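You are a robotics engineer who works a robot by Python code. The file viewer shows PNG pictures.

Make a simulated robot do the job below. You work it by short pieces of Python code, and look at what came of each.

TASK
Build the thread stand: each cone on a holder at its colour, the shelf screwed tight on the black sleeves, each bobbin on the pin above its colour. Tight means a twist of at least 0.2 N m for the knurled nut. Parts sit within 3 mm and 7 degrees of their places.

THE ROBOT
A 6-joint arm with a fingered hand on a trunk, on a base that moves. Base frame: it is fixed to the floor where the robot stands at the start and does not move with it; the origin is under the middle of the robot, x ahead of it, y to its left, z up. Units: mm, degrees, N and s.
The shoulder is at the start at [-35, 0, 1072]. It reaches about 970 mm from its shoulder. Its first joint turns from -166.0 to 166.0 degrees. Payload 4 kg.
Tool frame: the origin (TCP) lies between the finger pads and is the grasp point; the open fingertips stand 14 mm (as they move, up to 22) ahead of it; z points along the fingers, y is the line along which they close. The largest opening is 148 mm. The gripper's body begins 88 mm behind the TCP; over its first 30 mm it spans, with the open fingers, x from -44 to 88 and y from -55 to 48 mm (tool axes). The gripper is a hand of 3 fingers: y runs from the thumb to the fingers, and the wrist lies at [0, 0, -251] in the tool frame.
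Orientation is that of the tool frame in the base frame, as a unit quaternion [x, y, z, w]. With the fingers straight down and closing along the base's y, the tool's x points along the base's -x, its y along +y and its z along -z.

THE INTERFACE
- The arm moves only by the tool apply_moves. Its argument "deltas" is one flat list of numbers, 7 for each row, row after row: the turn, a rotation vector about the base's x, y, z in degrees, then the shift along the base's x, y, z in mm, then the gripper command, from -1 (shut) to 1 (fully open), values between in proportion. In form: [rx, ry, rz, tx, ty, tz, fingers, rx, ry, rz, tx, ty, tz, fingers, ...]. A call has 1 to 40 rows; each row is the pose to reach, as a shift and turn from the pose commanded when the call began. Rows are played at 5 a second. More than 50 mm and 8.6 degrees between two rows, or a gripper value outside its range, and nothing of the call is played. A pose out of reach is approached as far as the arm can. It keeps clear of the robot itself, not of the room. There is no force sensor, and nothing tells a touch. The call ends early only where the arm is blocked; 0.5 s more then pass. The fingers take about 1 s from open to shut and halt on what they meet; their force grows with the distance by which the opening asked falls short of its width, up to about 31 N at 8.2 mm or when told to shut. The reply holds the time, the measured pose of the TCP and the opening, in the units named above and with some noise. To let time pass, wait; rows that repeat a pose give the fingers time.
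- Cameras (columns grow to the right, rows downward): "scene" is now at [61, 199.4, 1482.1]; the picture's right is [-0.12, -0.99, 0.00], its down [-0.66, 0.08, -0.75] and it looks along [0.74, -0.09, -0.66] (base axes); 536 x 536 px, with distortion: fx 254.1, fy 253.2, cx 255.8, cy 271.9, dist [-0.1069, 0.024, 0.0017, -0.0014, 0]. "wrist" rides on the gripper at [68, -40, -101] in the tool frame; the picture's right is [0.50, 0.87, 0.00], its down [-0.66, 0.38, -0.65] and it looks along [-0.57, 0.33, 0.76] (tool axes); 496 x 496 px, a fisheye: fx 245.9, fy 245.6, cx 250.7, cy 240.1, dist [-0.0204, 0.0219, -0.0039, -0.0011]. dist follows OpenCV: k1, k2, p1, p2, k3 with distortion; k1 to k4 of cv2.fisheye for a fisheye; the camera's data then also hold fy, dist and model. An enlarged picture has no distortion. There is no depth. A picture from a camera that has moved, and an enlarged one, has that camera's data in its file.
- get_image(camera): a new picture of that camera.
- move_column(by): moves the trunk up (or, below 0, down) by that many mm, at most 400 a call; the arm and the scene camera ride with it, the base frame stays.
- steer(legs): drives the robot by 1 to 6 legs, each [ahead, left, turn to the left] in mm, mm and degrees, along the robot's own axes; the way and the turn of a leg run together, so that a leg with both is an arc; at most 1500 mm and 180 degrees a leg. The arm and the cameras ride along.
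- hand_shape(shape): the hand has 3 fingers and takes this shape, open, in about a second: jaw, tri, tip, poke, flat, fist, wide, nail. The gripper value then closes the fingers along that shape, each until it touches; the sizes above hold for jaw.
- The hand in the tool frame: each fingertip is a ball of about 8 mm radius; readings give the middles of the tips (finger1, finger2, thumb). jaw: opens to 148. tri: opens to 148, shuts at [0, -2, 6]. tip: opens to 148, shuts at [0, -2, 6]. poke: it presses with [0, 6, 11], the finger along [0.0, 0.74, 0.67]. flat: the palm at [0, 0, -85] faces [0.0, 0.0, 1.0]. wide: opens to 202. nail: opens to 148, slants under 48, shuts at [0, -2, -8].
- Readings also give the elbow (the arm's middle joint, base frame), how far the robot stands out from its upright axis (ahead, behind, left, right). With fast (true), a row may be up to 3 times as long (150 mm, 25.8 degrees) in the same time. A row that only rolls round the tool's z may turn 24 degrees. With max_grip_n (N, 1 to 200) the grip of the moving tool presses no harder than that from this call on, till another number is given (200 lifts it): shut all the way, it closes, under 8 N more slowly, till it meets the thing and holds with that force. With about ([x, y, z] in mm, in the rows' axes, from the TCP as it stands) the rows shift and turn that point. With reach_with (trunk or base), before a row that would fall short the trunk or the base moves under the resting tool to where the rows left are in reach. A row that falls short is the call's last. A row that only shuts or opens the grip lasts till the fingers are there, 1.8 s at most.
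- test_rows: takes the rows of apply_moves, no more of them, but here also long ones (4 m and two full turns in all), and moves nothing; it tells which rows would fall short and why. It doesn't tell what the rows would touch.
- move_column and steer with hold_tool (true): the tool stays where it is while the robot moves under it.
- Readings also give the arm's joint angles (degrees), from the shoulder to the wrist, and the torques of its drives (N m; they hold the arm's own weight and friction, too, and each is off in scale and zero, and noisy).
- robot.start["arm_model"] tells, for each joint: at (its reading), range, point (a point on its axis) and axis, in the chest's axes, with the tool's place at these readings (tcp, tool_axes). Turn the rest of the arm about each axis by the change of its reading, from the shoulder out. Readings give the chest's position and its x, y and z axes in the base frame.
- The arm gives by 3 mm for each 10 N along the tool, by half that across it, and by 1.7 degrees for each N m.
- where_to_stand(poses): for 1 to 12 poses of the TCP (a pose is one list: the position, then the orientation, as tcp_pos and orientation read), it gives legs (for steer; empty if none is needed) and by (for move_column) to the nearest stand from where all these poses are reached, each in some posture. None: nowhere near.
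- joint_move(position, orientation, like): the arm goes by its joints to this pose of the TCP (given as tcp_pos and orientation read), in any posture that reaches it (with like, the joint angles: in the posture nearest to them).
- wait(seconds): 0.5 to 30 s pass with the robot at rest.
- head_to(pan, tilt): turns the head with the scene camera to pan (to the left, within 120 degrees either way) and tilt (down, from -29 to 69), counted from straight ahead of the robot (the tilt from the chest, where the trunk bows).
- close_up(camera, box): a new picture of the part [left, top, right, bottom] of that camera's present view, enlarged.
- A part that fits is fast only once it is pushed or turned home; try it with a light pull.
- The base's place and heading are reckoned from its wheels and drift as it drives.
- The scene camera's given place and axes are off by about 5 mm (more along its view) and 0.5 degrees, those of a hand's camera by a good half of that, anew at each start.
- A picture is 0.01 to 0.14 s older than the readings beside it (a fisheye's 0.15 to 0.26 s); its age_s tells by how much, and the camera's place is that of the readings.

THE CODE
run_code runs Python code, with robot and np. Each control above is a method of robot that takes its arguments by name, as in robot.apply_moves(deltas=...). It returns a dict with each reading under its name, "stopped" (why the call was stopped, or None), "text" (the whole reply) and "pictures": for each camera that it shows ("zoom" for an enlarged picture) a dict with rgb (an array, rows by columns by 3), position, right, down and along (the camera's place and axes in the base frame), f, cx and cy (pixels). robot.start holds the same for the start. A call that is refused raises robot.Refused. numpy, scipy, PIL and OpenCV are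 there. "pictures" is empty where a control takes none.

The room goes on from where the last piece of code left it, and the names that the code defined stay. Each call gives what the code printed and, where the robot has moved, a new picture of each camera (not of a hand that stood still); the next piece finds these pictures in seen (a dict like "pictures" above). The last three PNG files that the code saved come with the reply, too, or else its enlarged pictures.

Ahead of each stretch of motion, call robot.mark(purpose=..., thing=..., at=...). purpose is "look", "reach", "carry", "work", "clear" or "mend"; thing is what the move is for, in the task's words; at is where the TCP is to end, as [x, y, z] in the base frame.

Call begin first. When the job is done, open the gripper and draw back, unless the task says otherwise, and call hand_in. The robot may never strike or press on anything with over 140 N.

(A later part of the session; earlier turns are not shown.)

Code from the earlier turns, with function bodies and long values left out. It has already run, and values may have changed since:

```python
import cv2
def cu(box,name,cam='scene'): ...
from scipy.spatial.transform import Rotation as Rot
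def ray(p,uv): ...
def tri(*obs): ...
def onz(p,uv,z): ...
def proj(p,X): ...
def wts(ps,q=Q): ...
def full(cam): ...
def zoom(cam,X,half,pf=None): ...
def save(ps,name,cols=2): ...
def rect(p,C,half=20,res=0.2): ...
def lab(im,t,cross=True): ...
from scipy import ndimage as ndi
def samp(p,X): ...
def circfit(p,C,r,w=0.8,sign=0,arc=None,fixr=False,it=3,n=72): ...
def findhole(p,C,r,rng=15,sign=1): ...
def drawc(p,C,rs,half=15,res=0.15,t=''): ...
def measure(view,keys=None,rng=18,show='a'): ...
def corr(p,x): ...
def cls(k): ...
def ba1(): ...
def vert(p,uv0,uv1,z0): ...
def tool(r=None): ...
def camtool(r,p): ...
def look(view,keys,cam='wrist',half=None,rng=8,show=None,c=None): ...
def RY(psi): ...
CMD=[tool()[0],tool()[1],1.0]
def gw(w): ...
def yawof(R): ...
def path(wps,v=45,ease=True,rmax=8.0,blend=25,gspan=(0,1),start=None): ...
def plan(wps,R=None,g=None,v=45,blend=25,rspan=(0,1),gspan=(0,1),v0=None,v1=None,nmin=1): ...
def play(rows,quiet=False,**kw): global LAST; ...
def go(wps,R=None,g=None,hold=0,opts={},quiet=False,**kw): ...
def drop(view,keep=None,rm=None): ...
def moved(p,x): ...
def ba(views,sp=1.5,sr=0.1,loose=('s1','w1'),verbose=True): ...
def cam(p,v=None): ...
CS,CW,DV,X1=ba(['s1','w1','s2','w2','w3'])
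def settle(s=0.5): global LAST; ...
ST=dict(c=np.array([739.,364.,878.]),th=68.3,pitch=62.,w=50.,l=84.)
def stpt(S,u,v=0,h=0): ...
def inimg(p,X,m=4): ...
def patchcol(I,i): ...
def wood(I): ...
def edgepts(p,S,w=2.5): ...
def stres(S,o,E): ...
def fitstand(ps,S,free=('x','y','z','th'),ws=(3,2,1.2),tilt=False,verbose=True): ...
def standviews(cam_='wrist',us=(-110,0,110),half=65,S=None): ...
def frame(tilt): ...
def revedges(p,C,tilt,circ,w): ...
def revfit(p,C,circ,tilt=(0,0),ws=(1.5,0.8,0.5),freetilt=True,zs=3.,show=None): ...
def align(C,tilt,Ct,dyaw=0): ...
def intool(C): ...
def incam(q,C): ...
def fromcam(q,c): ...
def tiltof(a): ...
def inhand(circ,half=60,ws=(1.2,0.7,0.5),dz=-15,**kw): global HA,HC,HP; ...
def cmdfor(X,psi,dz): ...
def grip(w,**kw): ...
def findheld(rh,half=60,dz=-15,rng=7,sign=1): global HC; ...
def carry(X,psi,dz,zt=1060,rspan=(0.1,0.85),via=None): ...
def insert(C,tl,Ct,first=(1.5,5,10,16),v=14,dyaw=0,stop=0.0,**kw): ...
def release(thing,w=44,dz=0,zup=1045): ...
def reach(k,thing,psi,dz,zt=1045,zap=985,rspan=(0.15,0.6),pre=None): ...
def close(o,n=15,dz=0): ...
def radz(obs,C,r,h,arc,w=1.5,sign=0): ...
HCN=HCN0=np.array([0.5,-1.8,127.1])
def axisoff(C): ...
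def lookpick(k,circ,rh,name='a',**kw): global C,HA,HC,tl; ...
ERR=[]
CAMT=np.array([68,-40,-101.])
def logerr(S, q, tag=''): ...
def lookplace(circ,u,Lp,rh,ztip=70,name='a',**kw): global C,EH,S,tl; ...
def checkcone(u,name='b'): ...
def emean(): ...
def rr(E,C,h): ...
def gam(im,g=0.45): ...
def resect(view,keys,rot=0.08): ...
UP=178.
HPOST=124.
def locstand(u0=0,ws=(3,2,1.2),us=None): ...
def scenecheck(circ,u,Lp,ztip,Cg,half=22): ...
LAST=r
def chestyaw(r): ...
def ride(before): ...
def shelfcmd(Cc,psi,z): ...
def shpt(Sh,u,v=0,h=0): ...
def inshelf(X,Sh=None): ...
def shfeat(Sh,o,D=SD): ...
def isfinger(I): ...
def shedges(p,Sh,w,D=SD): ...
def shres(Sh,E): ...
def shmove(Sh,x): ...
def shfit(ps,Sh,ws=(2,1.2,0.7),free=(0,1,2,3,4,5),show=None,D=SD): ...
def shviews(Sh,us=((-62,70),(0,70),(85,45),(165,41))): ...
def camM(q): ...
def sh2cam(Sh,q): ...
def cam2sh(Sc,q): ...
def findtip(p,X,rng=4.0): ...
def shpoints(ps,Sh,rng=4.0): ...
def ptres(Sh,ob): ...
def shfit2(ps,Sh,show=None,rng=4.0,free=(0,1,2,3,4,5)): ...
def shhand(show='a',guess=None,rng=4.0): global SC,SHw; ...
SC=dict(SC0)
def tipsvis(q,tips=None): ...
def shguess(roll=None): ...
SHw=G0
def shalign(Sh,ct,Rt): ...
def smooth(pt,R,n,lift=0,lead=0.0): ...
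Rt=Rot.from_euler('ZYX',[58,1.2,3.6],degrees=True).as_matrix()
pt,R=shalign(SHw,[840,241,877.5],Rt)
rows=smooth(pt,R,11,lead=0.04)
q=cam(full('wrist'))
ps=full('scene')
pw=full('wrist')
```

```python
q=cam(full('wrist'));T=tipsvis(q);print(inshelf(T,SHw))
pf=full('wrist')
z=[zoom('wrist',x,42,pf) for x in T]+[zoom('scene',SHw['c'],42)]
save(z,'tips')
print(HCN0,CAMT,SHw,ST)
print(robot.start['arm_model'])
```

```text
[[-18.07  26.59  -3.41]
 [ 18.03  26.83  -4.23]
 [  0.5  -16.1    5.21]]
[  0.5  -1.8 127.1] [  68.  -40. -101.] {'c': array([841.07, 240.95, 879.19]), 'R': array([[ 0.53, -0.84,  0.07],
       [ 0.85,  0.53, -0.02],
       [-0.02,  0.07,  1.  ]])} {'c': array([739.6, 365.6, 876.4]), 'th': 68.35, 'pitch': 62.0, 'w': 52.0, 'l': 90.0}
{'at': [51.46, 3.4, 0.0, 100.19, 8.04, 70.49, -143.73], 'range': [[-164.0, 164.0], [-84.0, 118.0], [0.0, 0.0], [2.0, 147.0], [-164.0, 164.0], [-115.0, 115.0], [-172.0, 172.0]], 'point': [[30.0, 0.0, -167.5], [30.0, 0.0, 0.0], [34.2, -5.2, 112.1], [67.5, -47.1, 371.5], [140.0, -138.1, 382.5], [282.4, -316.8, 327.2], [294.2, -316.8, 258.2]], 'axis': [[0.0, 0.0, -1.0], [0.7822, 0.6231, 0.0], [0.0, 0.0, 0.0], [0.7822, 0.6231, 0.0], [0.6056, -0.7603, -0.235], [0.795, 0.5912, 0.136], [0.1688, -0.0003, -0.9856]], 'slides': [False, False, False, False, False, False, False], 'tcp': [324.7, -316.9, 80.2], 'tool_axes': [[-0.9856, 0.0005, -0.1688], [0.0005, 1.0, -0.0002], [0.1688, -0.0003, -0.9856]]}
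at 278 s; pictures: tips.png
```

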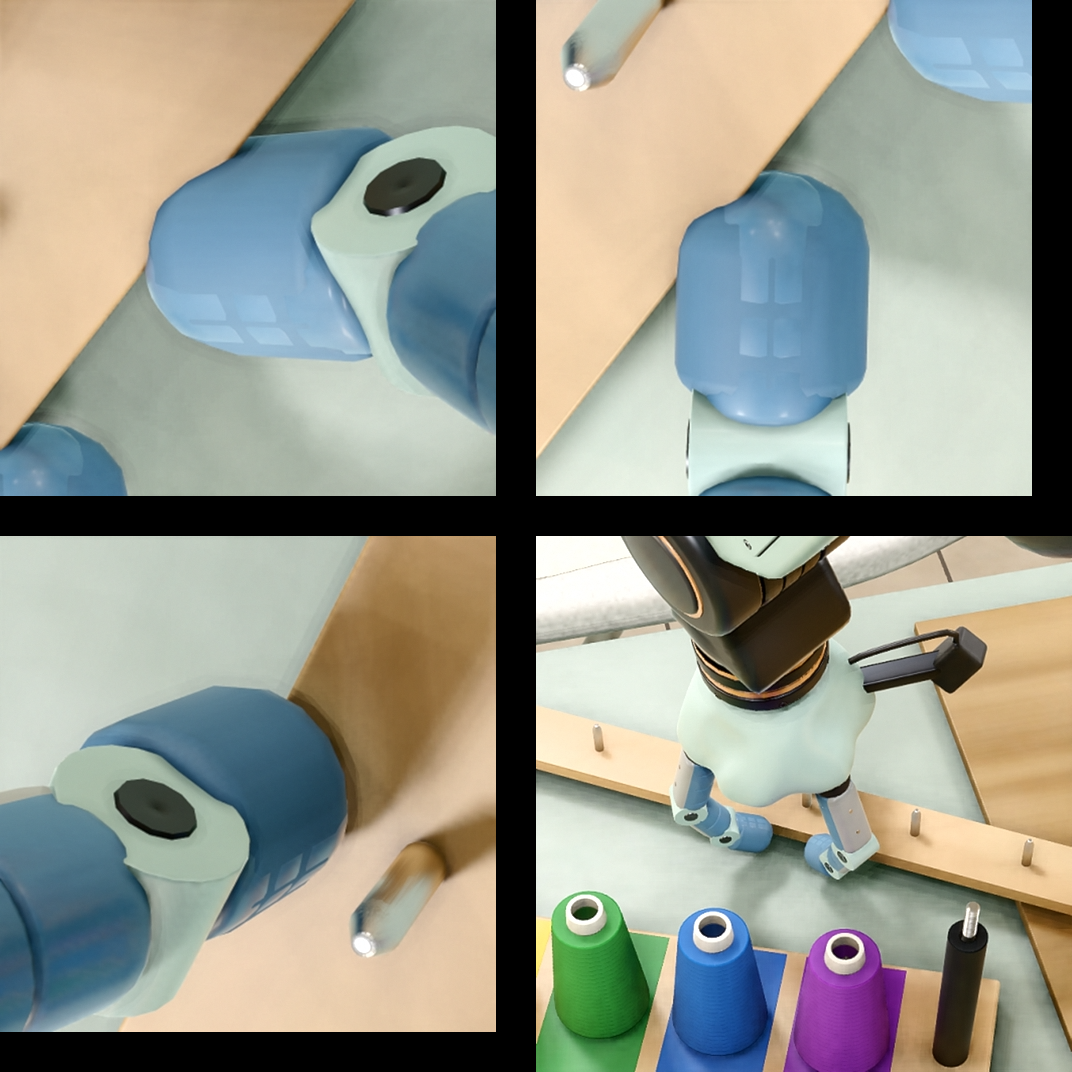

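```python
Sh=shhand(show=None)
yaw=Rot.from_matrix(Sh['R']).as_euler('ZYX',degrees=True)[0]
Rrest=(Rot.from_euler('x',-1.66,degrees=True)*Rot.from_euler('z',yaw,degrees=True)).as_matrix()
crest=np.array([Sh['c'][0],Sh['c'][1],871.6])
Rmid=Rrest@Rot.from_euler('x',2.0,degrees=True).as_matrix()
pt,R=shalign(Sh,crest+[0,0,0.9],Rmid)
q=cam(full('wrist'));A=fromcam(q,HCN0);offA=CMD[1].inv().apply(A-CMD[0]);print('A',A,'offA tool',offA,'pt',pt,pt-CMD[0])
REST={'c':crest,'R':Rrest}
Rg=RY(yaw);tg=shpt(REST,0,8.5,-3.2+15.2)-Rg.apply(offA);print('target',tg)
robot.mark(purpose="mend",thing="shelf",at=tg.tolist())
r=play(smooth(pt,R,3))
grip(80)
rows=smooth(tg,Rg,4);r=play(rows);settle()
SHw=shhand(guess=REST);print(inshelf(tipsvis(cam(full('wrist'))),SHw),tipsvis(cam(full('wrist'))),LAST['joint torques'])
```

```text
shelf [841.08 240.96 879.19] yaw,pitch,roll [57.9   1.2   4.12] [(0, 86, 0.01, 0.04), (1, 70, -0.01, 0.03), (2, 12, -0.05, 0.09), (3, 49, -0.05, 0.05), (4, 66, -0.01, 0.05), (5, 55, 0.06, 0.06)] pts [0.37 0.04 0.15 0.19 0.23]
slip in hand (tool axes) [ 0.03 -2.95  3.53] turn [-8.96 -0.38  0.27] [[18.2, 12.8, 2.9], [-17.9, 13.1, 3.4], [-0.2, -30.7, 6.2]]
A [827.14 250.32 892.  ] offA tool [-3.41  0.44 -6.3 ] pt [826.38 246.62 878.57] [-0.35  0.23 -7.44]
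target [832.44 242.7  877.16]
t 279.4 rows 3 tcp [826.8 245.6 878.7] err [ 0.42 -1.02  0.13] rot err [-0.14 -0.1   0.43] w 41.8 J [-13.1, 45.7, 0.0, 95.2, -27.4, 28.4, -111.9] tq [0.34, -21.69, -0.03, -5.69, -0.23, -0.16, 0.11]
t 280.7 rows 1 tcp [826.6 245.7 882.6] err [ 0.22 -0.92  4.03] rot err [ 0.24 -0.04  0.3 ] w 79.4 J [-13.0, 45.4, 0.0, 95.3, -26.8, 28.3, -112.4] tq [-0.37, -18.42, -0.08, -4.12, 0.23, -0.35, -0.02]
t 282.0 rows 4 tcp [832.8 242.1 877.8] err [ 0.36 -0.6   0.64] rot err [-0.04 -0.16  0.16] w 80.6 J [-7.6, 50.2, 0.0, 83.2, -0.9, 42.6, -139.5] tq [0.02, -23.02, -0.14, -5.84, -0.08, -0.13, 0.09]
shelf [841.38 240.19 869.02] yaw,pitch,roll [58.16  1.38 -1.12] [(0, 106, -0.01, 0.06), (1, 96, -0.02, 0.03), (2, 32, -0.0, 0.06), (3, 60, -0.03, 0.04), (4, 66, -0.01, 0.05), (5, 60, 0.05, 0.06)] pts [0.14 0.92 0.66]
slip in hand (tool axes) [-0.25  1.87  0.52] turn [ 7.91  1.3  -0.25] [[40.9, 24.0, 6.8], [-42.2, 23.8, 5.8], [0.9, -47.3, 5.4]]
[[-40.85  33.04  -3.39]
 [ 42.21  32.78  -0.56]
 [ -0.91 -38.29  -2.26]] [[791.78 222.8  865.96]
 [835.79 293.29 866.8 ]
 [873.45 219.16 867.53]] [0.68, -22.78, -0.06, -6.06, -0.01, -0.07, 0.08]
at 283 s; pictures: scene, wrist, a.png
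```

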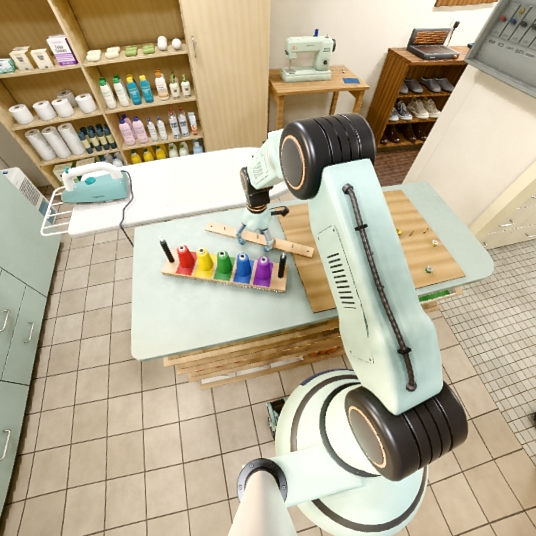

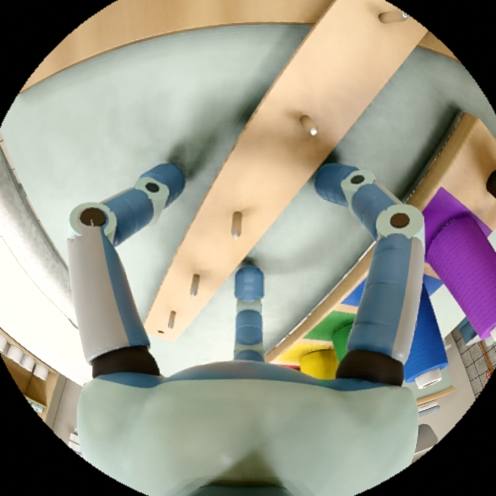

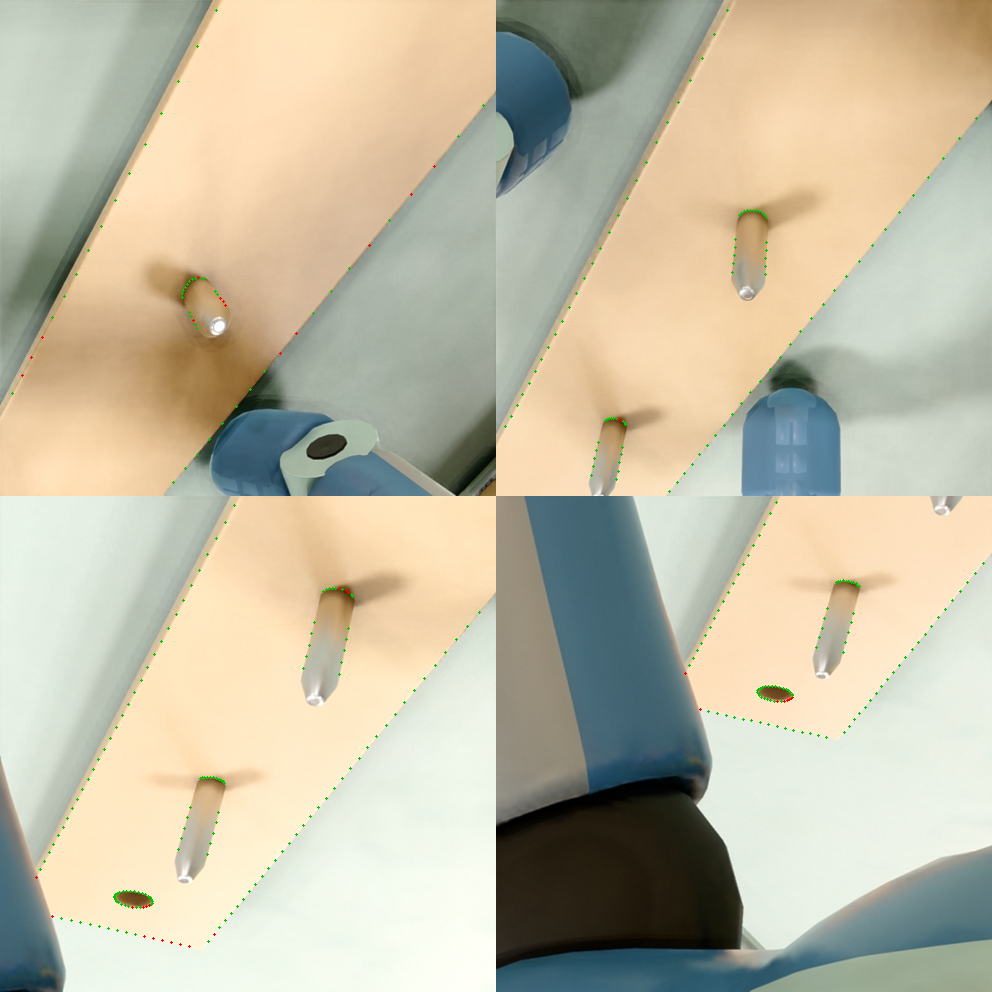

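```python
r=play([[0,0,0,0,0,-2.7,CMD[2]]])
r=grip(54,max_grip_n=12);print(r['fingertips'])
r=grip(0,max_grip_n=8);print(r['fingertips'])
settle()
SHw=shhand(guess=SHw);T=tipsvis(cam(full('wrist')));print(inshelf(T,SHw),LAST['joint torques'])
pf=full('wrist');save([zoom('wrist',x,42,pf) for x in T]+[zoom('scene',SHw['c'],42)],'tips')
```

```text
t 283.2 rows 1 tcp [832.5 244.5 874.4] err [ 0.06  1.8  -0.06] rot err [-0.2  -0.11  0.26] w 79.9 J [-7.8, 50.4, 0.0, 83.1, -1.0, 42.4, -139.3] tq [1.08, -23.12, -0.25, -5.78, -0.01, -0.09, 0.02]
t 284.5 rows 1 tcp [832.5 244.  874.9] err [0.06 1.3  0.44] rot err [-0.25 -0.27  0.26] w 50.7 J [-7.7, 50.3, 0.0, 83.2, -1.1, 42.3, -139.3] tq [0.44, -22.4, -0.24, -5.79, 0.03, 0.08, 0.06]
[[21.6, 16.7, 4.3], [-22.5, 16.3, 3.5], [-0.6, -35.1, 6.0]]
t 285.1 rows 1 tcp [832.8 242.4 875.8] err [ 0.36 -0.3   1.34] rot err [-0.25 -0.27  0.26] w 50.6 J [-7.7, 50.4, 0.0, 83.2, -1.1, 42.3, -139.3] tq [0.51, -22.12, -0.02, -5.89, 0.07, 0.09, 0.06]
[[22.8, 15.9, 3.8], [-22.6, 15.9, 4.1], [-0.6, -35.1, 6.0]]
shelf [842.76 241.14 870.42] yaw,pitch,roll [58.15  1.42  0.16] [(0, 92, -0.02, 0.04), (1, 78, -0.03, 0.04), (2, 24, -0.04, 0.11), (3, 60, -0.04, 0.05), (4, 66, -0.03, 0.05), (5, 56, 0.04, 0.04)] pts [0.13 0.53 0.33 0.27 0.25 0.22 0.14]
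slip in hand (tool axes) [ 0.09  0.11 -1.98] turn [ 6.64  1.42 -0.17] [[21.1, 16.1, 4.3], [-22.6, 15.9, 4.1], [-0.6, -35.1, 6.0]]
[[-20.74  26.77  -3.72]
 [ 22.95  26.57  -2.49]
 [  0.99 -24.44  -4.44]] [0.51, -22.45, -0.17, -6.05, 0.09, 0.07, 0.07]
at 286 s; pictures: scene, wrist, a.png, tips.png
```

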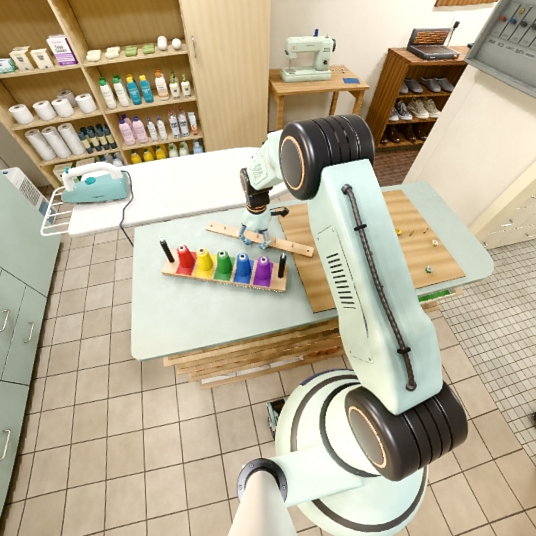

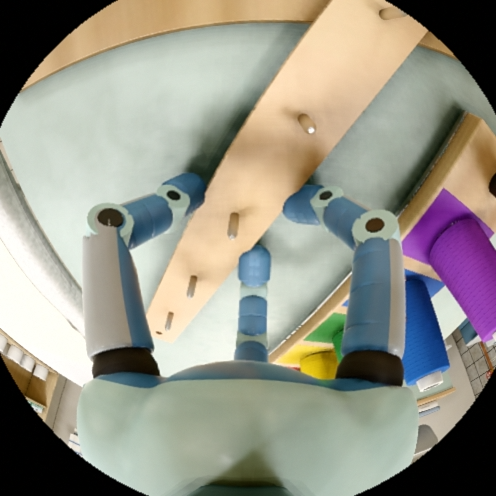

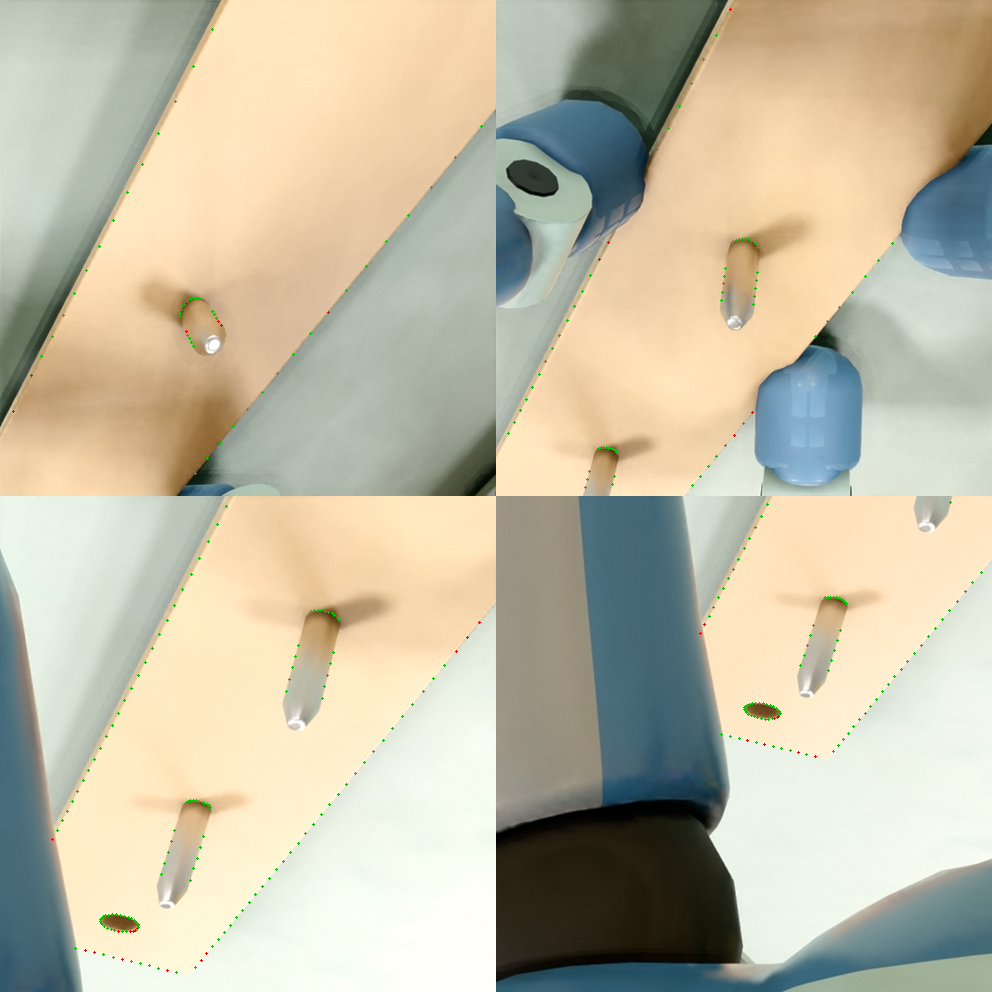

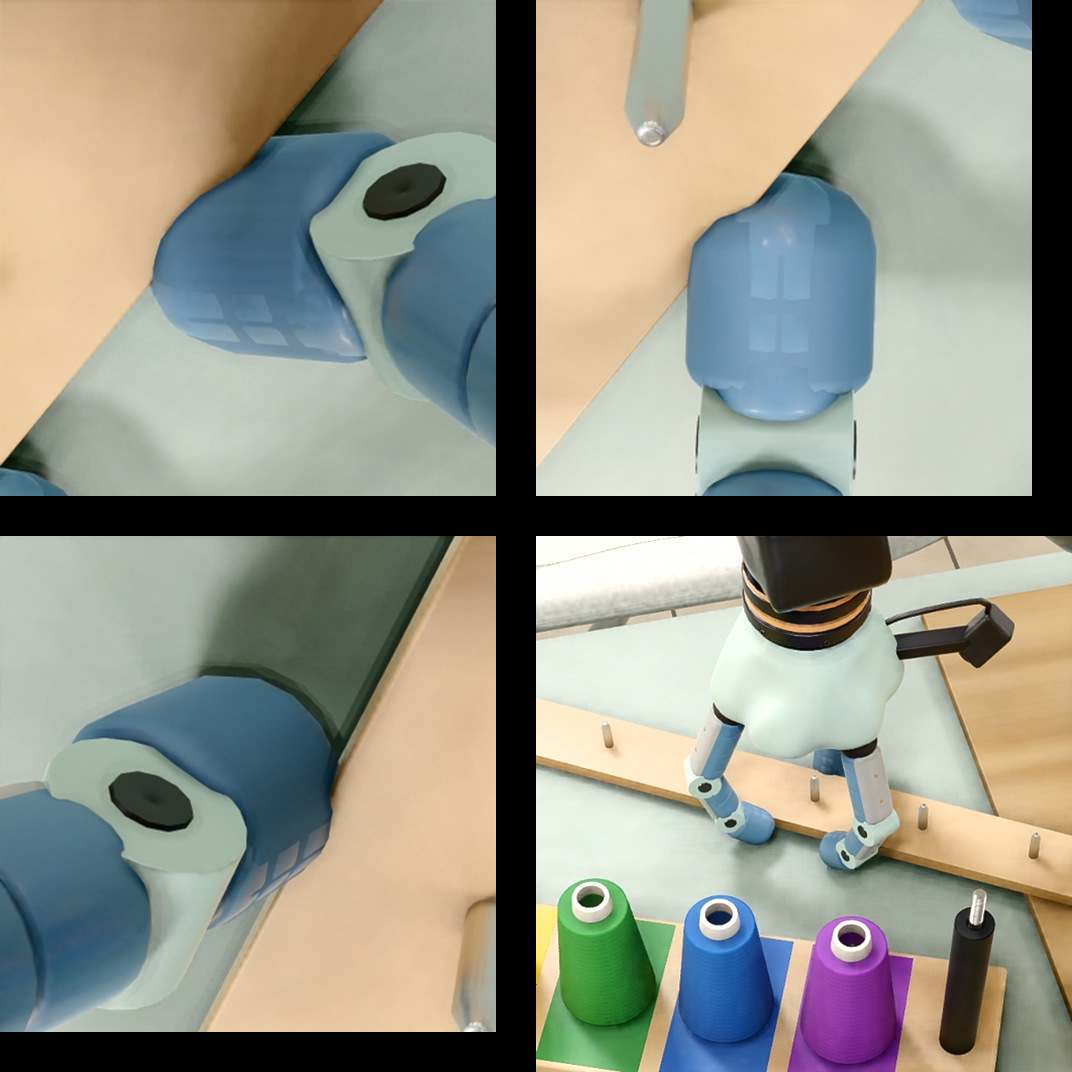

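```python
SC0=dict(SC)
robot.mark(purpose="carry",thing="shelf",at=[731.0,369.0,990.0])
r=play([[0,0,0,0,0,z,-1] for z in (3,9,16,20)]);settle()
SHw=shhand();T=tipsvis(cam(full('wrist')));print(inshelf(T,SHw),LAST['joint torques'])
```

```text
t 286.7 rows 4 tcp [831.6 243.2 894.6] err [-0.84  0.5   0.14] rot err [-0.1  -0.06  0.26] w 50.4 J [-7.8, 48.2, 0.0, 83.8, -1.0, 43.8, -139.3] tq [0.62, -22.33, -0.14, -6.56, 0.0, 0.04, 0.07]
shelf [840.63 240.99 888.88] yaw,pitch,roll [58.02  1.35  0.52] [(0, 92, -0.02, 0.05), (1, 79, -0.06, 0.13), (2, 22, -0.02, 0.07), (3, 60, -0.05, 0.05), (4, 66, -0.01, 0.06), (5, 58, 0.04, 0.04)] pts [0.11 0.53 0.4  0.32 0.15 0.44 0.19]
slip in hand (tool axes) [ 0.07 -0.13  0.09] turn [-0.44 -0.16  0.1 ] [[21.1, 16.1, 4.3], [-22.6, 15.9, 4.1], [-0.6, -35.1, 6.0]]
[[-20.72  26.85  -3.77]
 [ 22.96  26.84  -2.51]
 [  1.22 -24.27  -4.33]] [0.54, -22.78, -0.16, -6.49, -0.01, -0.09, 0.05]
at 287 s; pictures: scene, wrist, a.png
```

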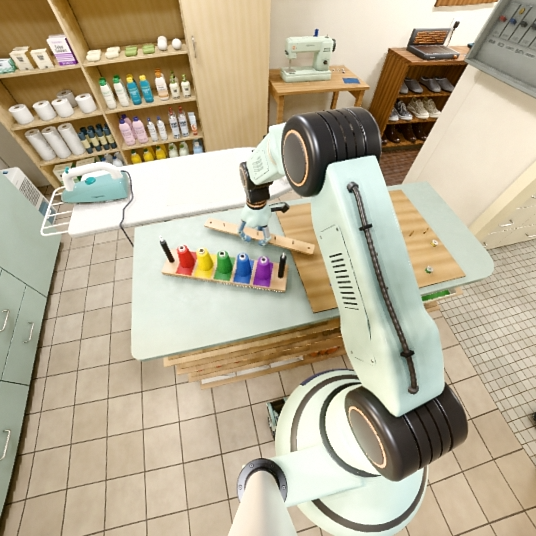

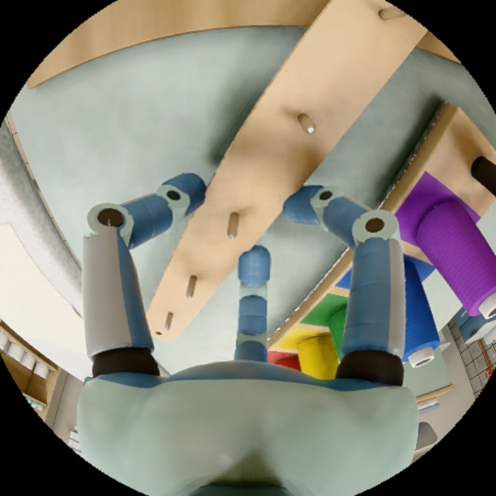

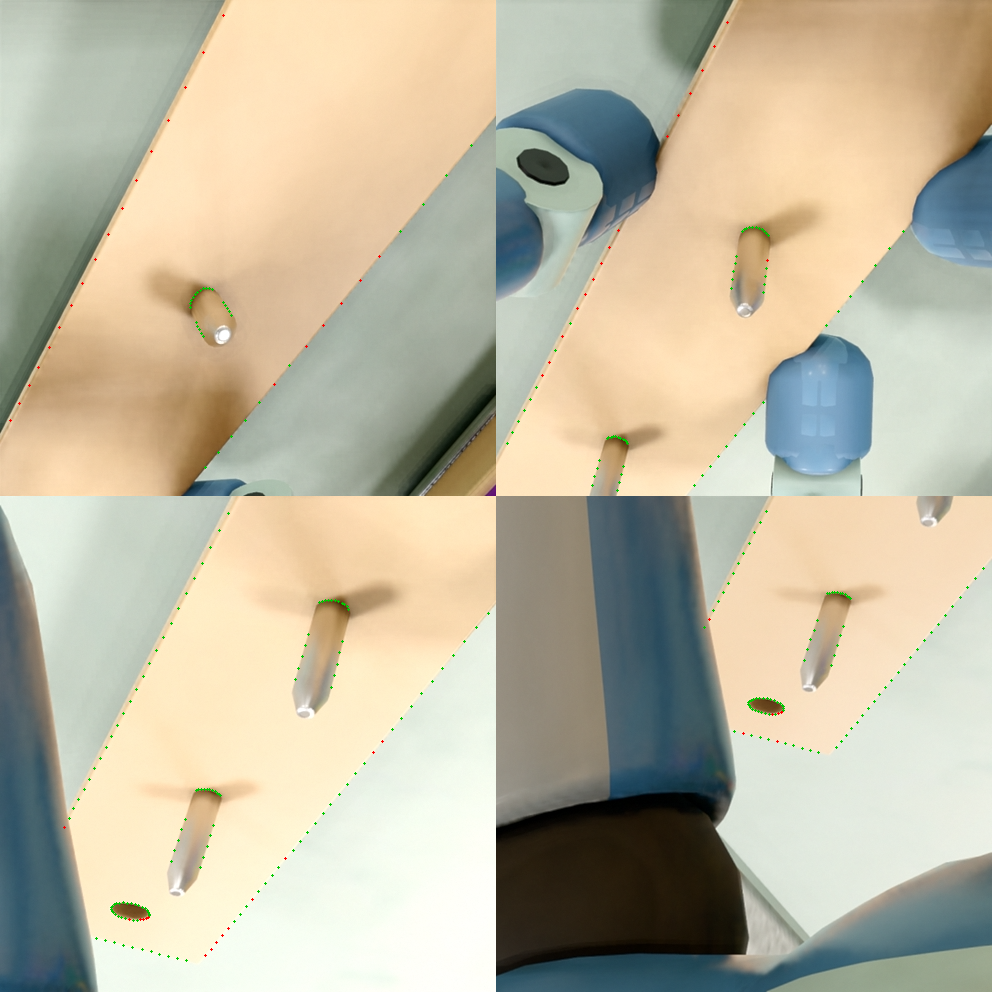

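```python
q=cam(full('wrist'))
RST=Rot.from_euler('z',ST['th'],degrees=True).as_matrix()
ctrue=CMD[0]+CMD[1].apply(CAMT)+emean()+(SHw['c']-q['position']);print('shelf centre by command',ctrue,SHw['c'],emean())
Rc=Rot.from_matrix(RST@SHw['R'].T);Rt=Rc*CMD[1]
ct=stpt(ST,0,0,HPOST+8+5)
tg=ct-emean()-Rc.apply(ctrue-emean()-CMD[0]);print(tg,Rc.as_rotvec(degrees=True))
c=CMD[0].copy();zt=tg[2]+22
rows=plan([[c[0],c[1],zt],[tg[0],tg[1],zt],tg],Rt,v=30,blend=[55,20],rspan=(0.2,0.8))
print(np.round(rows[:,2:6],1))
r=play(rows);settle()
SHw=shhand()
S,ps=locstand(0)
pf=full('scene');zs=[zoom('scene',stpt(ST,u,0,HPOST),20,pf) for u in (-UP,UP)];save(zs,'ends')
```

```text
shelf centre by command [844.6  240.05 888.52] [840.63 240.99 888.88] [2.45 0.44 0.79]
[ 726.93  366.33 1019.19] [ 0.97 -1.08 10.34]
[[   0.     0.     0.    16. ]
 [   0.     0.     0.    43.3]
 [   0.6    0.     0.    72.1]
 [   2.3   -0.3    0.3  101. ]
 [   3.9   -6.3    7.4  127.9]
 [   5.5  -21.5   25.1  143.8]
 [   7.1  -40.    46.9  146.7]
 [   8.8  -58.7   68.8  146.7]
 [  10.3  -77.5   90.8  146.7]
 [  10.3  -95.7  112.1  146.5]
 [  10.3 -105.5  123.6  136.1]
 [  10.3 -105.5  123.6  124.7]]
t 290.1 rows 12 tcp [ 728.   365.2 1020.4] err [ 1.07 -1.13  1.21] rot err [-0.38 -0.22 -0.  ] w 50.1 J [-23.0, 27.6, 0.0, 99.6, -1.9, 47.8, -133.7] tq [0.56, -18.76, -0.25, -6.75, 0.08, -0.07, 0.01]
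shelf [ 738.05  362.41 1013.68] yaw,pitch,roll [68.19  0.21  0.26] [(0, 91, -0.01, 0.04), (1, 72, 0.54, 0.54), (2, 23, 0.01, 0.04), (3, 60, -0.06, 0.06), (4, 66, -0.02, 0.03), (5, 58, 0.03, 0.03)] pts [0.1  0.47 0.02 0.24 0.18 0.09 0.12]
slip in hand (tool axes) [ 0.08 -0.27  0.04] turn [-0.66 -0.17  0.09] [[21.1, 16.1, 4.3], [-22.6, 15.9, 4.1], [-0.6, -35.1, 6.0]]
numpy/_core/fromnumeric.py:3860: RuntimeWarning: Mean of empty slice.
  return _methods._mean(a, axis=axis, dtype=dtype,
numpy/_core/_methods.py:144: RuntimeWarning: invalid value encountered in scalar divide
  ret = ret.dtype.type(ret / rcount)
stand [739.6 365.6 876.4] th 68.35 pitch 62.00 w 52.00 l 90.00 n 0 med nan
at 291 s; pictures: scene, wrist, a.png, ends.png
```

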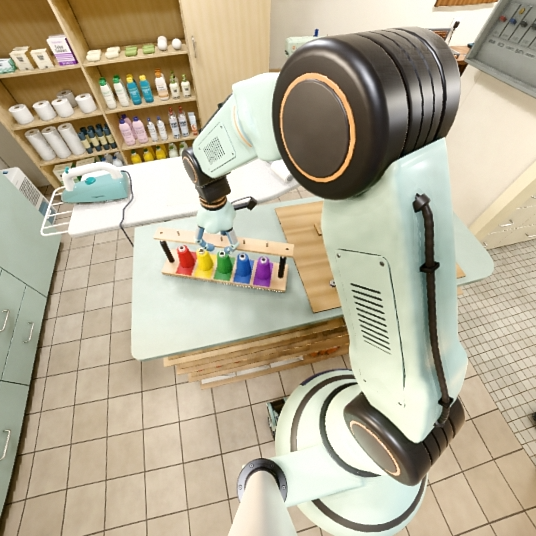

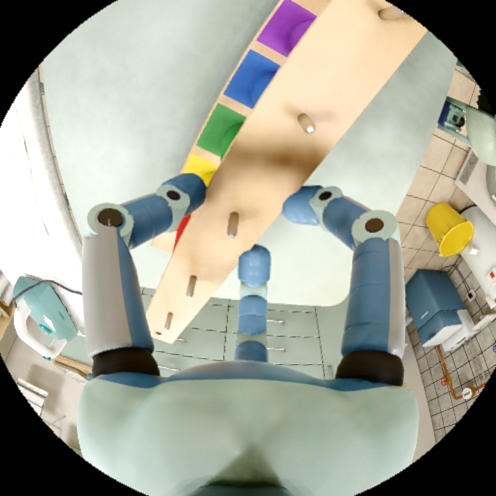

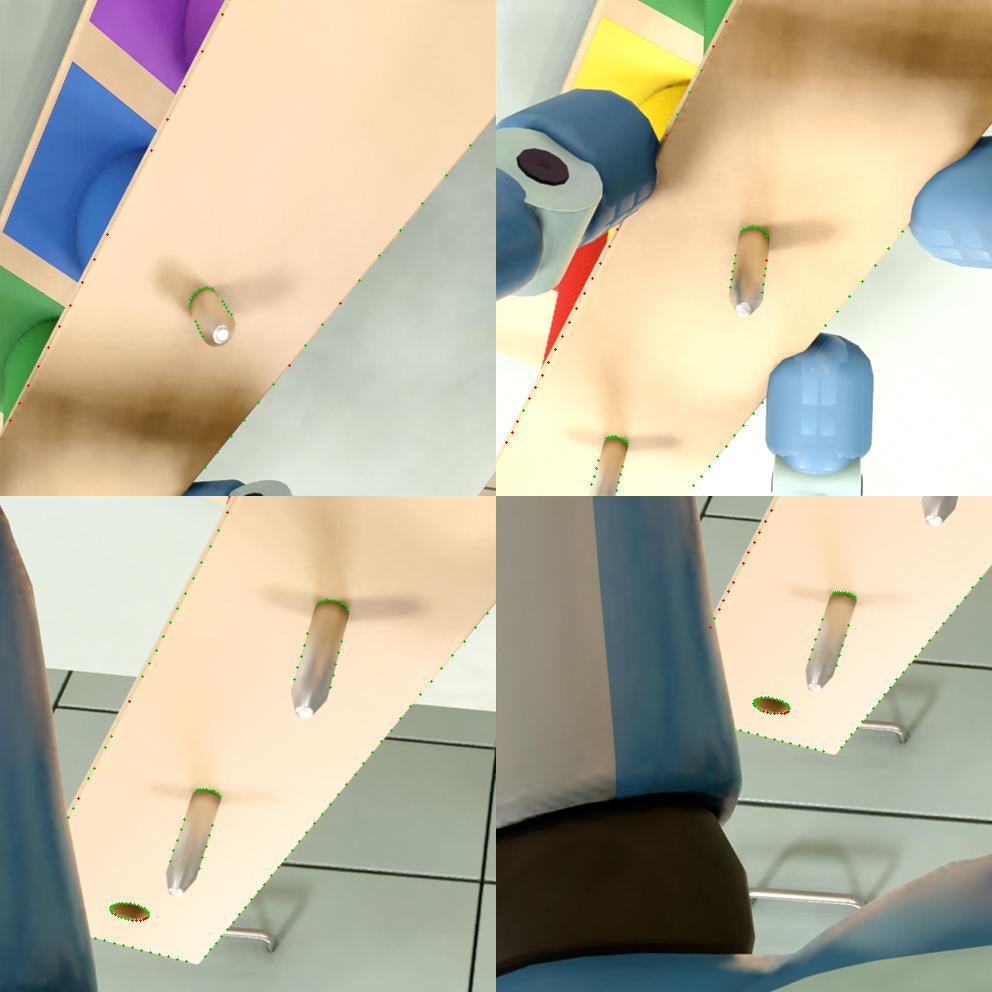

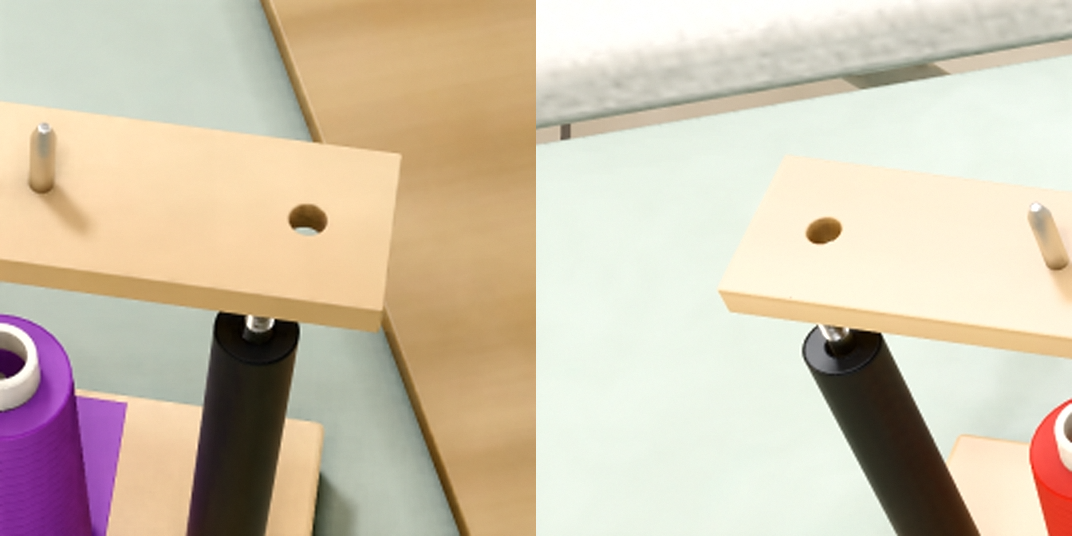

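```python
pf=full('wrist');pz=[zoom('wrist',stpt(ST,u,-33),42,pf) for u in (-124,-62,0,50)]
ims=[]
for p in pz:
    q=cam(p);im=p['rgb'].copy()
    for i in range(-2,3):
        for su in (-1,1):
            u,v=proj(q,stpt(ST,i*62+su*26,-45))
            cv2.circle(im,(int(u),int(v)),3,(255,0,0),1)
    ims.append(im)
save(ims,'st')
print(samp(cam(pz[1]),stpt(ST,np.array([[-62.,-62,-31]]),np.array([[-40.,-47,-40]]),np.zeros((1,3)))))
```

```text
[[[ 59.13 106.13 173.45]
  [143.83 152.72 141.9 ]
  [208.92 178.12 140.85]]]
at 291 s; pictures: st.png
```

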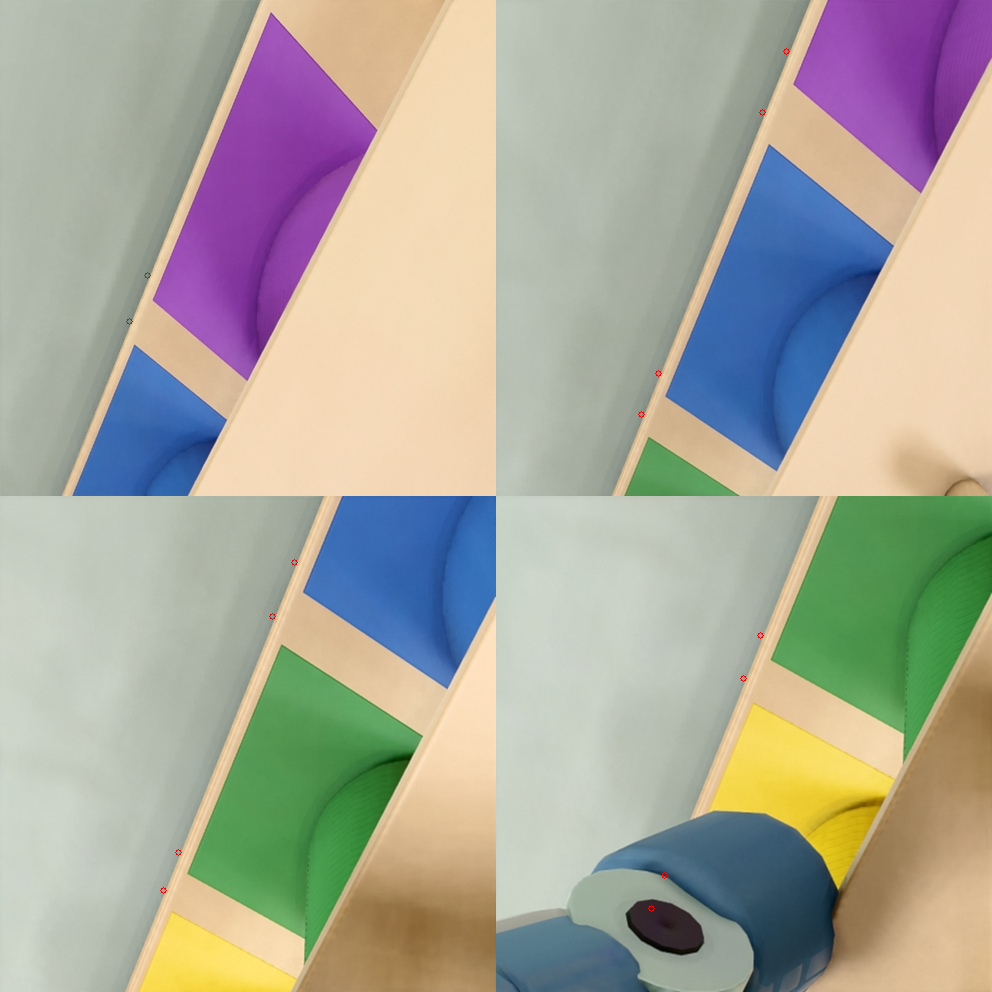

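```python
G=dict(ST);G['c']=stpt(ST,4.5,3.5)
Sw=fitstand([cam(p) for p in pz],G,ws=(1.5,1.2,0.8),free=('x','y','th'))
Sw2=fitstand([cam(p) for p in pz],Sw,ws=(1.2,0.8))
Sw3=fitstand([cam(p) for p in pz],Sw,ws=(1.2,0.8),tilt=True)
pfs=full('scene');sz=[zoom('scene',stpt(ST,u,20),24,pfs) for u in (-110,0,110)]
Ss=fitstand([cam(p,'s4') for p in sz],ST,ws=(3,2,1.2),free=('x','y','th'))
q=cam(pf);print(q['position'],CMD[0]+CMD[1].apply(CAMT),CW,CS)
for e in ERR: print(e[0],e[1].round(0),round(e[2]),e[3],e[4],e[5])
save(sz,'ss',3)
```

```text
stand [737.8  369.96 876.4 ] th 68.31 pitch 62.00 w 52.00 l 90.00 n 196 med 0.041
stand [737.78 369.94 876.63] th 68.31 pitch 62.00 w 52.00 l 90.00 n 196 med 0.026
tilt [0.04 0.13]
stand [737.24 370.11 876.63] th 68.31 pitch 62.00 w 52.00 l 90.00 n 196 med 0.026
stand [739.57 364.97 876.4 ] th 68.31 pitch 62.00 w 52.00 l 90.00 n 288 med 0.121
[ 737.9   284.17 1120.21] [ 737.14  286.49 1118.92] [ 0.23  0.06 -0.36 -0.21 -0.12 -0.38] [ 0.16 -0.35  1.73 -0.14 -0.04  0.39]
208.5 [ 800.  534. 1084.] -52 [2.67 0.5  0.86] [1.55 0.81 0.42] [1.85 0.69 1.75]
210.6 [ 799.  534. 1069.] -52 [ 2.48  0.53 -0.61] [ 0.15 -1.09 -0.18] [1.05 1.49 1.55]
213.4 [800. 534. 958.] -52 [2.21 0.29 2.12] [1.42 0.13 1.61] [1.72 1.51 3.53]
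at 291 s; pictures: ss.png
```

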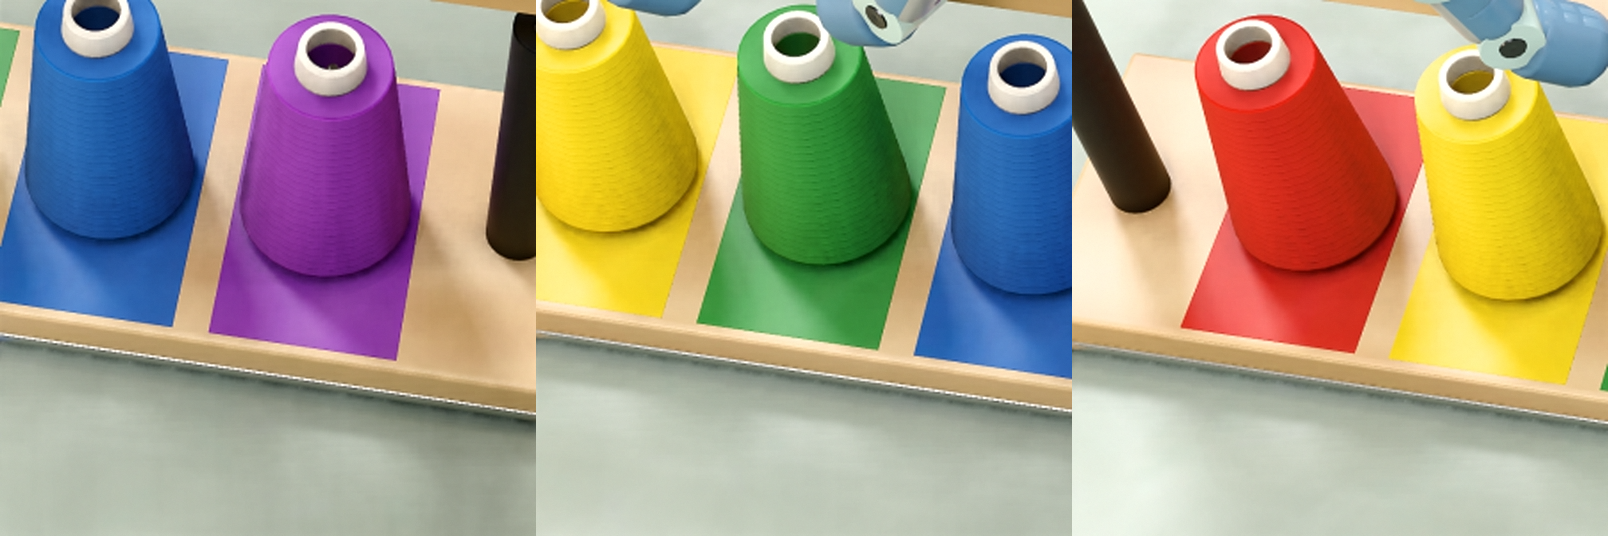

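```python
def cylsil(p,C,r,hs,w=1.2,sign=0):
    # lateral offset and radius of an upright cylinder from its two silhouette edges
    d=(C-p['position'])[:2];d/=np.linalg.norm(d);n=np.array([-d[1],d[0],0]);s=np.linspace(-w,w,41);out=[]
    for h in hs:
        e=[]
        for sg in (1,-1):
            X=C+[0,0,h]+sg*n*(r+s)[:,None];I=samp(p,X[None])[0]
            G=ndi.gaussian_filter1d(I,2,axis=0,order=1,mode='nearest');g=np.linalg.norm(G,axis=1) if sign==0 else sign*G.sum(1)
            k=int(np.clip(g.argmax(),1,39));a,b,c=g[k-1:k+2];e.append(sg*(r+s[k]+np.clip(0.5*(a-c)/(a-2*b+c-1e-9),-1,1)*(s[1]-s[0])))
        out.append([(e[0]+e[1])/2,(e[0]-e[1])/2])
    return np.median(out,0),n
def ends(ztop,guess,show='ends'):
    pf=full('scene');out=[];ims=[]
    for u,g in zip((-UP,UP),guess):
        p=cam(zoom('scene',stpt(ST,u,0,HPOST-8),20,pf),'s4')
        Cs=stpt(Ss,u,0,100)
        for w in (2.0,1.0): Cs,rs,e=circfit(p,Cs,8.88,w=w,sign=1,arc=None,fixr=True) if False else (Cs,0,0)
        G=np.array([g[0],g[1],ztop if np.isscalar(ztop) else ztop[int(u>0)]])
        H,_=findhole(p,G,3.87,6);H,rh,eh=circfit(p,H,3.87,w=0.7,sign=1)
        sl,n=cylsil(p,stpt(Ss,u,0,0),8.88,np.linspace(70,92,8),w=2.0,sign=1)
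        d=H-stpt(Ss,u,0,0);a=np.radians(ST['th'])
        print('u',u,'hole',H,'r %.2f e %.2f'%(rh,eh),'hole-post xy',d[:2],'uv',np.array([d[0]*np.cos(a)+d[1]*np.sin(a),-d[0]*np.sin(a)+d[1]*np.cos(a)]),'sleeve lateral',sl,'n',n[:2])
        im=p['rgb'].copy();th=np.radians(np.arange(0,360,10));D=np.stack([np.cos(th),np.sin(th),0*th],1)
        for X in (H+rh*D,stpt(Ss,u,0,99.7)+8.88*D,stpt(Ss,u,0,100)+3.0*D):
            for a_,b_ in proj(p,X): cv2.circle(im,(int(round(a_)),int(round(b_))),1,(255,0,0),-1)
        ims.append(im);out.append(H)
    save(ims,show);return out
ztop=SHw['c'][2]-(Sw2['c'][2]-ST['c'][2]);print(ztop,shpt(SHw,[-UP,UP]))
Hs=ends([ztop+0.65,ztop-0.65],[stpt(Ss,u-7,-3) for u in (-UP,UP)])
```

```text
1013.4556503228835 [[ 671.92  197.16 1014.35]
 [ 804.19  527.67 1013.02]]
u -178.0 hole [ 673.22  192.96 1014.11] r 3.82 e 0.06 hole-post xy [-0.57 -6.6 ] uv [-6.35 -1.9 ] sleeve lateral [0.45 8.91] n [0.38 0.92]
u 178.0 hole [ 805.53  522.57 1012.81] r 3.81 e 0.05 hole-post xy [ 0.18 -7.8 ] uv [-7.18 -3.04] sleeve lateral [0.09 8.91] n [-0.32  0.95]
at 291 s; pictures: ends.png
```

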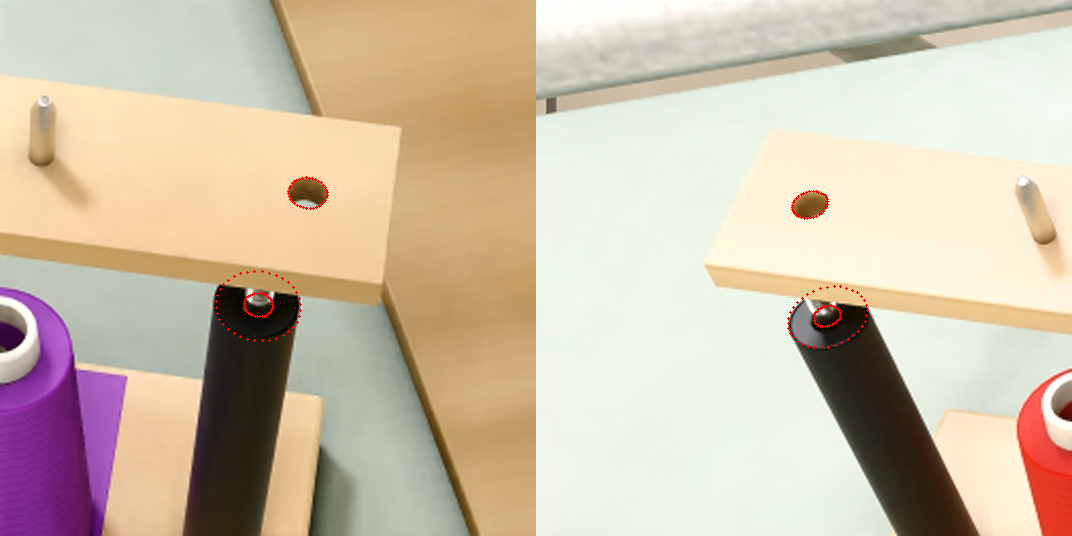

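```python
def shstate(guess=None,show='ends'):
    global Sw2,SHw
    SHw=shhand(show=None)
    pf=full('wrist');q=cam(pf)
    G=dict(ST);G['c']=SHw['c']+(guess if guess is not None else 0);G['c'][2]=ST['c'][2]+0.3
    pz=[cam(zoom('wrist',stpt(G,u,-33),42,pf)) for u in (-124,-62,0,50)]
    G=fitstand(pz,G,ws=(1.5,1.5,1.2),free=('x','y','th'),verbose=False);Sw2=fitstand(pz,G,ws=(1.2,0.8))
    Hh=shpt(SHw,[-UP,UP]);D=Hh-stpt(Sw2,np.array([-UP,UP]),0*np.ones(2),np.full(2,HPOST+8.))
    print('wrist: hole bottom - post tip',D.round(2).tolist())
    zt=Hh[:,2]-(Sw2['c'][2]-ST['c'][2])
    ends(zt,[stpt(Ss,u)+d for u,d in zip((-UP,UP),D)],show=show);return D
Rt=(Rot.from_euler('z',68.19+0.14,degrees=True)).as_matrix()
pt,R=shalign(SHw,SHw['c']+[0,7.5,-2.5],Rt);print(pt-CMD[0])
r=play(smooth(pt,R,2));settle()
D=shstate()
```

```text
[-0.04  7.46 -2.55]
t 291.2 rows 2 tcp [ 727.2  371.5 1017.9] err [ 0.32 -2.29  1.26] rot err [0.11 0.23 0.34] w 50.1 J [-23.6, 28.1, 0.0, 99.3, -1.3, 47.5, -134.0] tq [0.16, -18.8, -0.12, -7.13, -0.08, -0.15, 0.07]
shelf [ 737.03  371.76 1011.74] yaw,pitch,roll [68.68 -0.27  0.32] [(0, 91, -0.02, 0.03), (1, 70, 0.46, 0.5), (2, 22, 0.0, 0.03), (3, 60, -0.05, 0.05), (4, 66, -0.02, 0.03), (5, 58, 0.03, 0.04)] pts [0.11 0.51 0.08 0.05 0.15 0.08 0.13]
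slip in hand (tool axes) [ 0.05 -0.26  0.1 ] turn [-0.69 -0.19  0.09] [[21.1, 16.1, 4.3], [-22.6, 15.9, 4.1], [-0.6, -35.1, 6.0]]
stand [737.24 371.18 876.31] th 68.31 pitch 62.00 w 52.00 l 90.00 n 190 med 0.014
wrist: hole bottom - post tip [[0.86, 0.17, 2.59], [-1.27, 1.0, 4.27]]
u -178.0 hole [ 674.34  200.25 1010.99] r 3.82 e 0.04 hole-post xy [0.55 0.69] uv [ 0.84 -0.25] sleeve lateral [0.44 8.9 ] n [0.38 0.92]
u 178.0 hole [ 803.98  531.02 1012.67] r 3.81 e 0.04 hole-post xy [-1.37  0.65] uv [0.1  1.51] sleeve lateral [0.09 8.9 ] n [-0.32  0.95]
at 292 s; pictures: scene, wrist, ends.png
```

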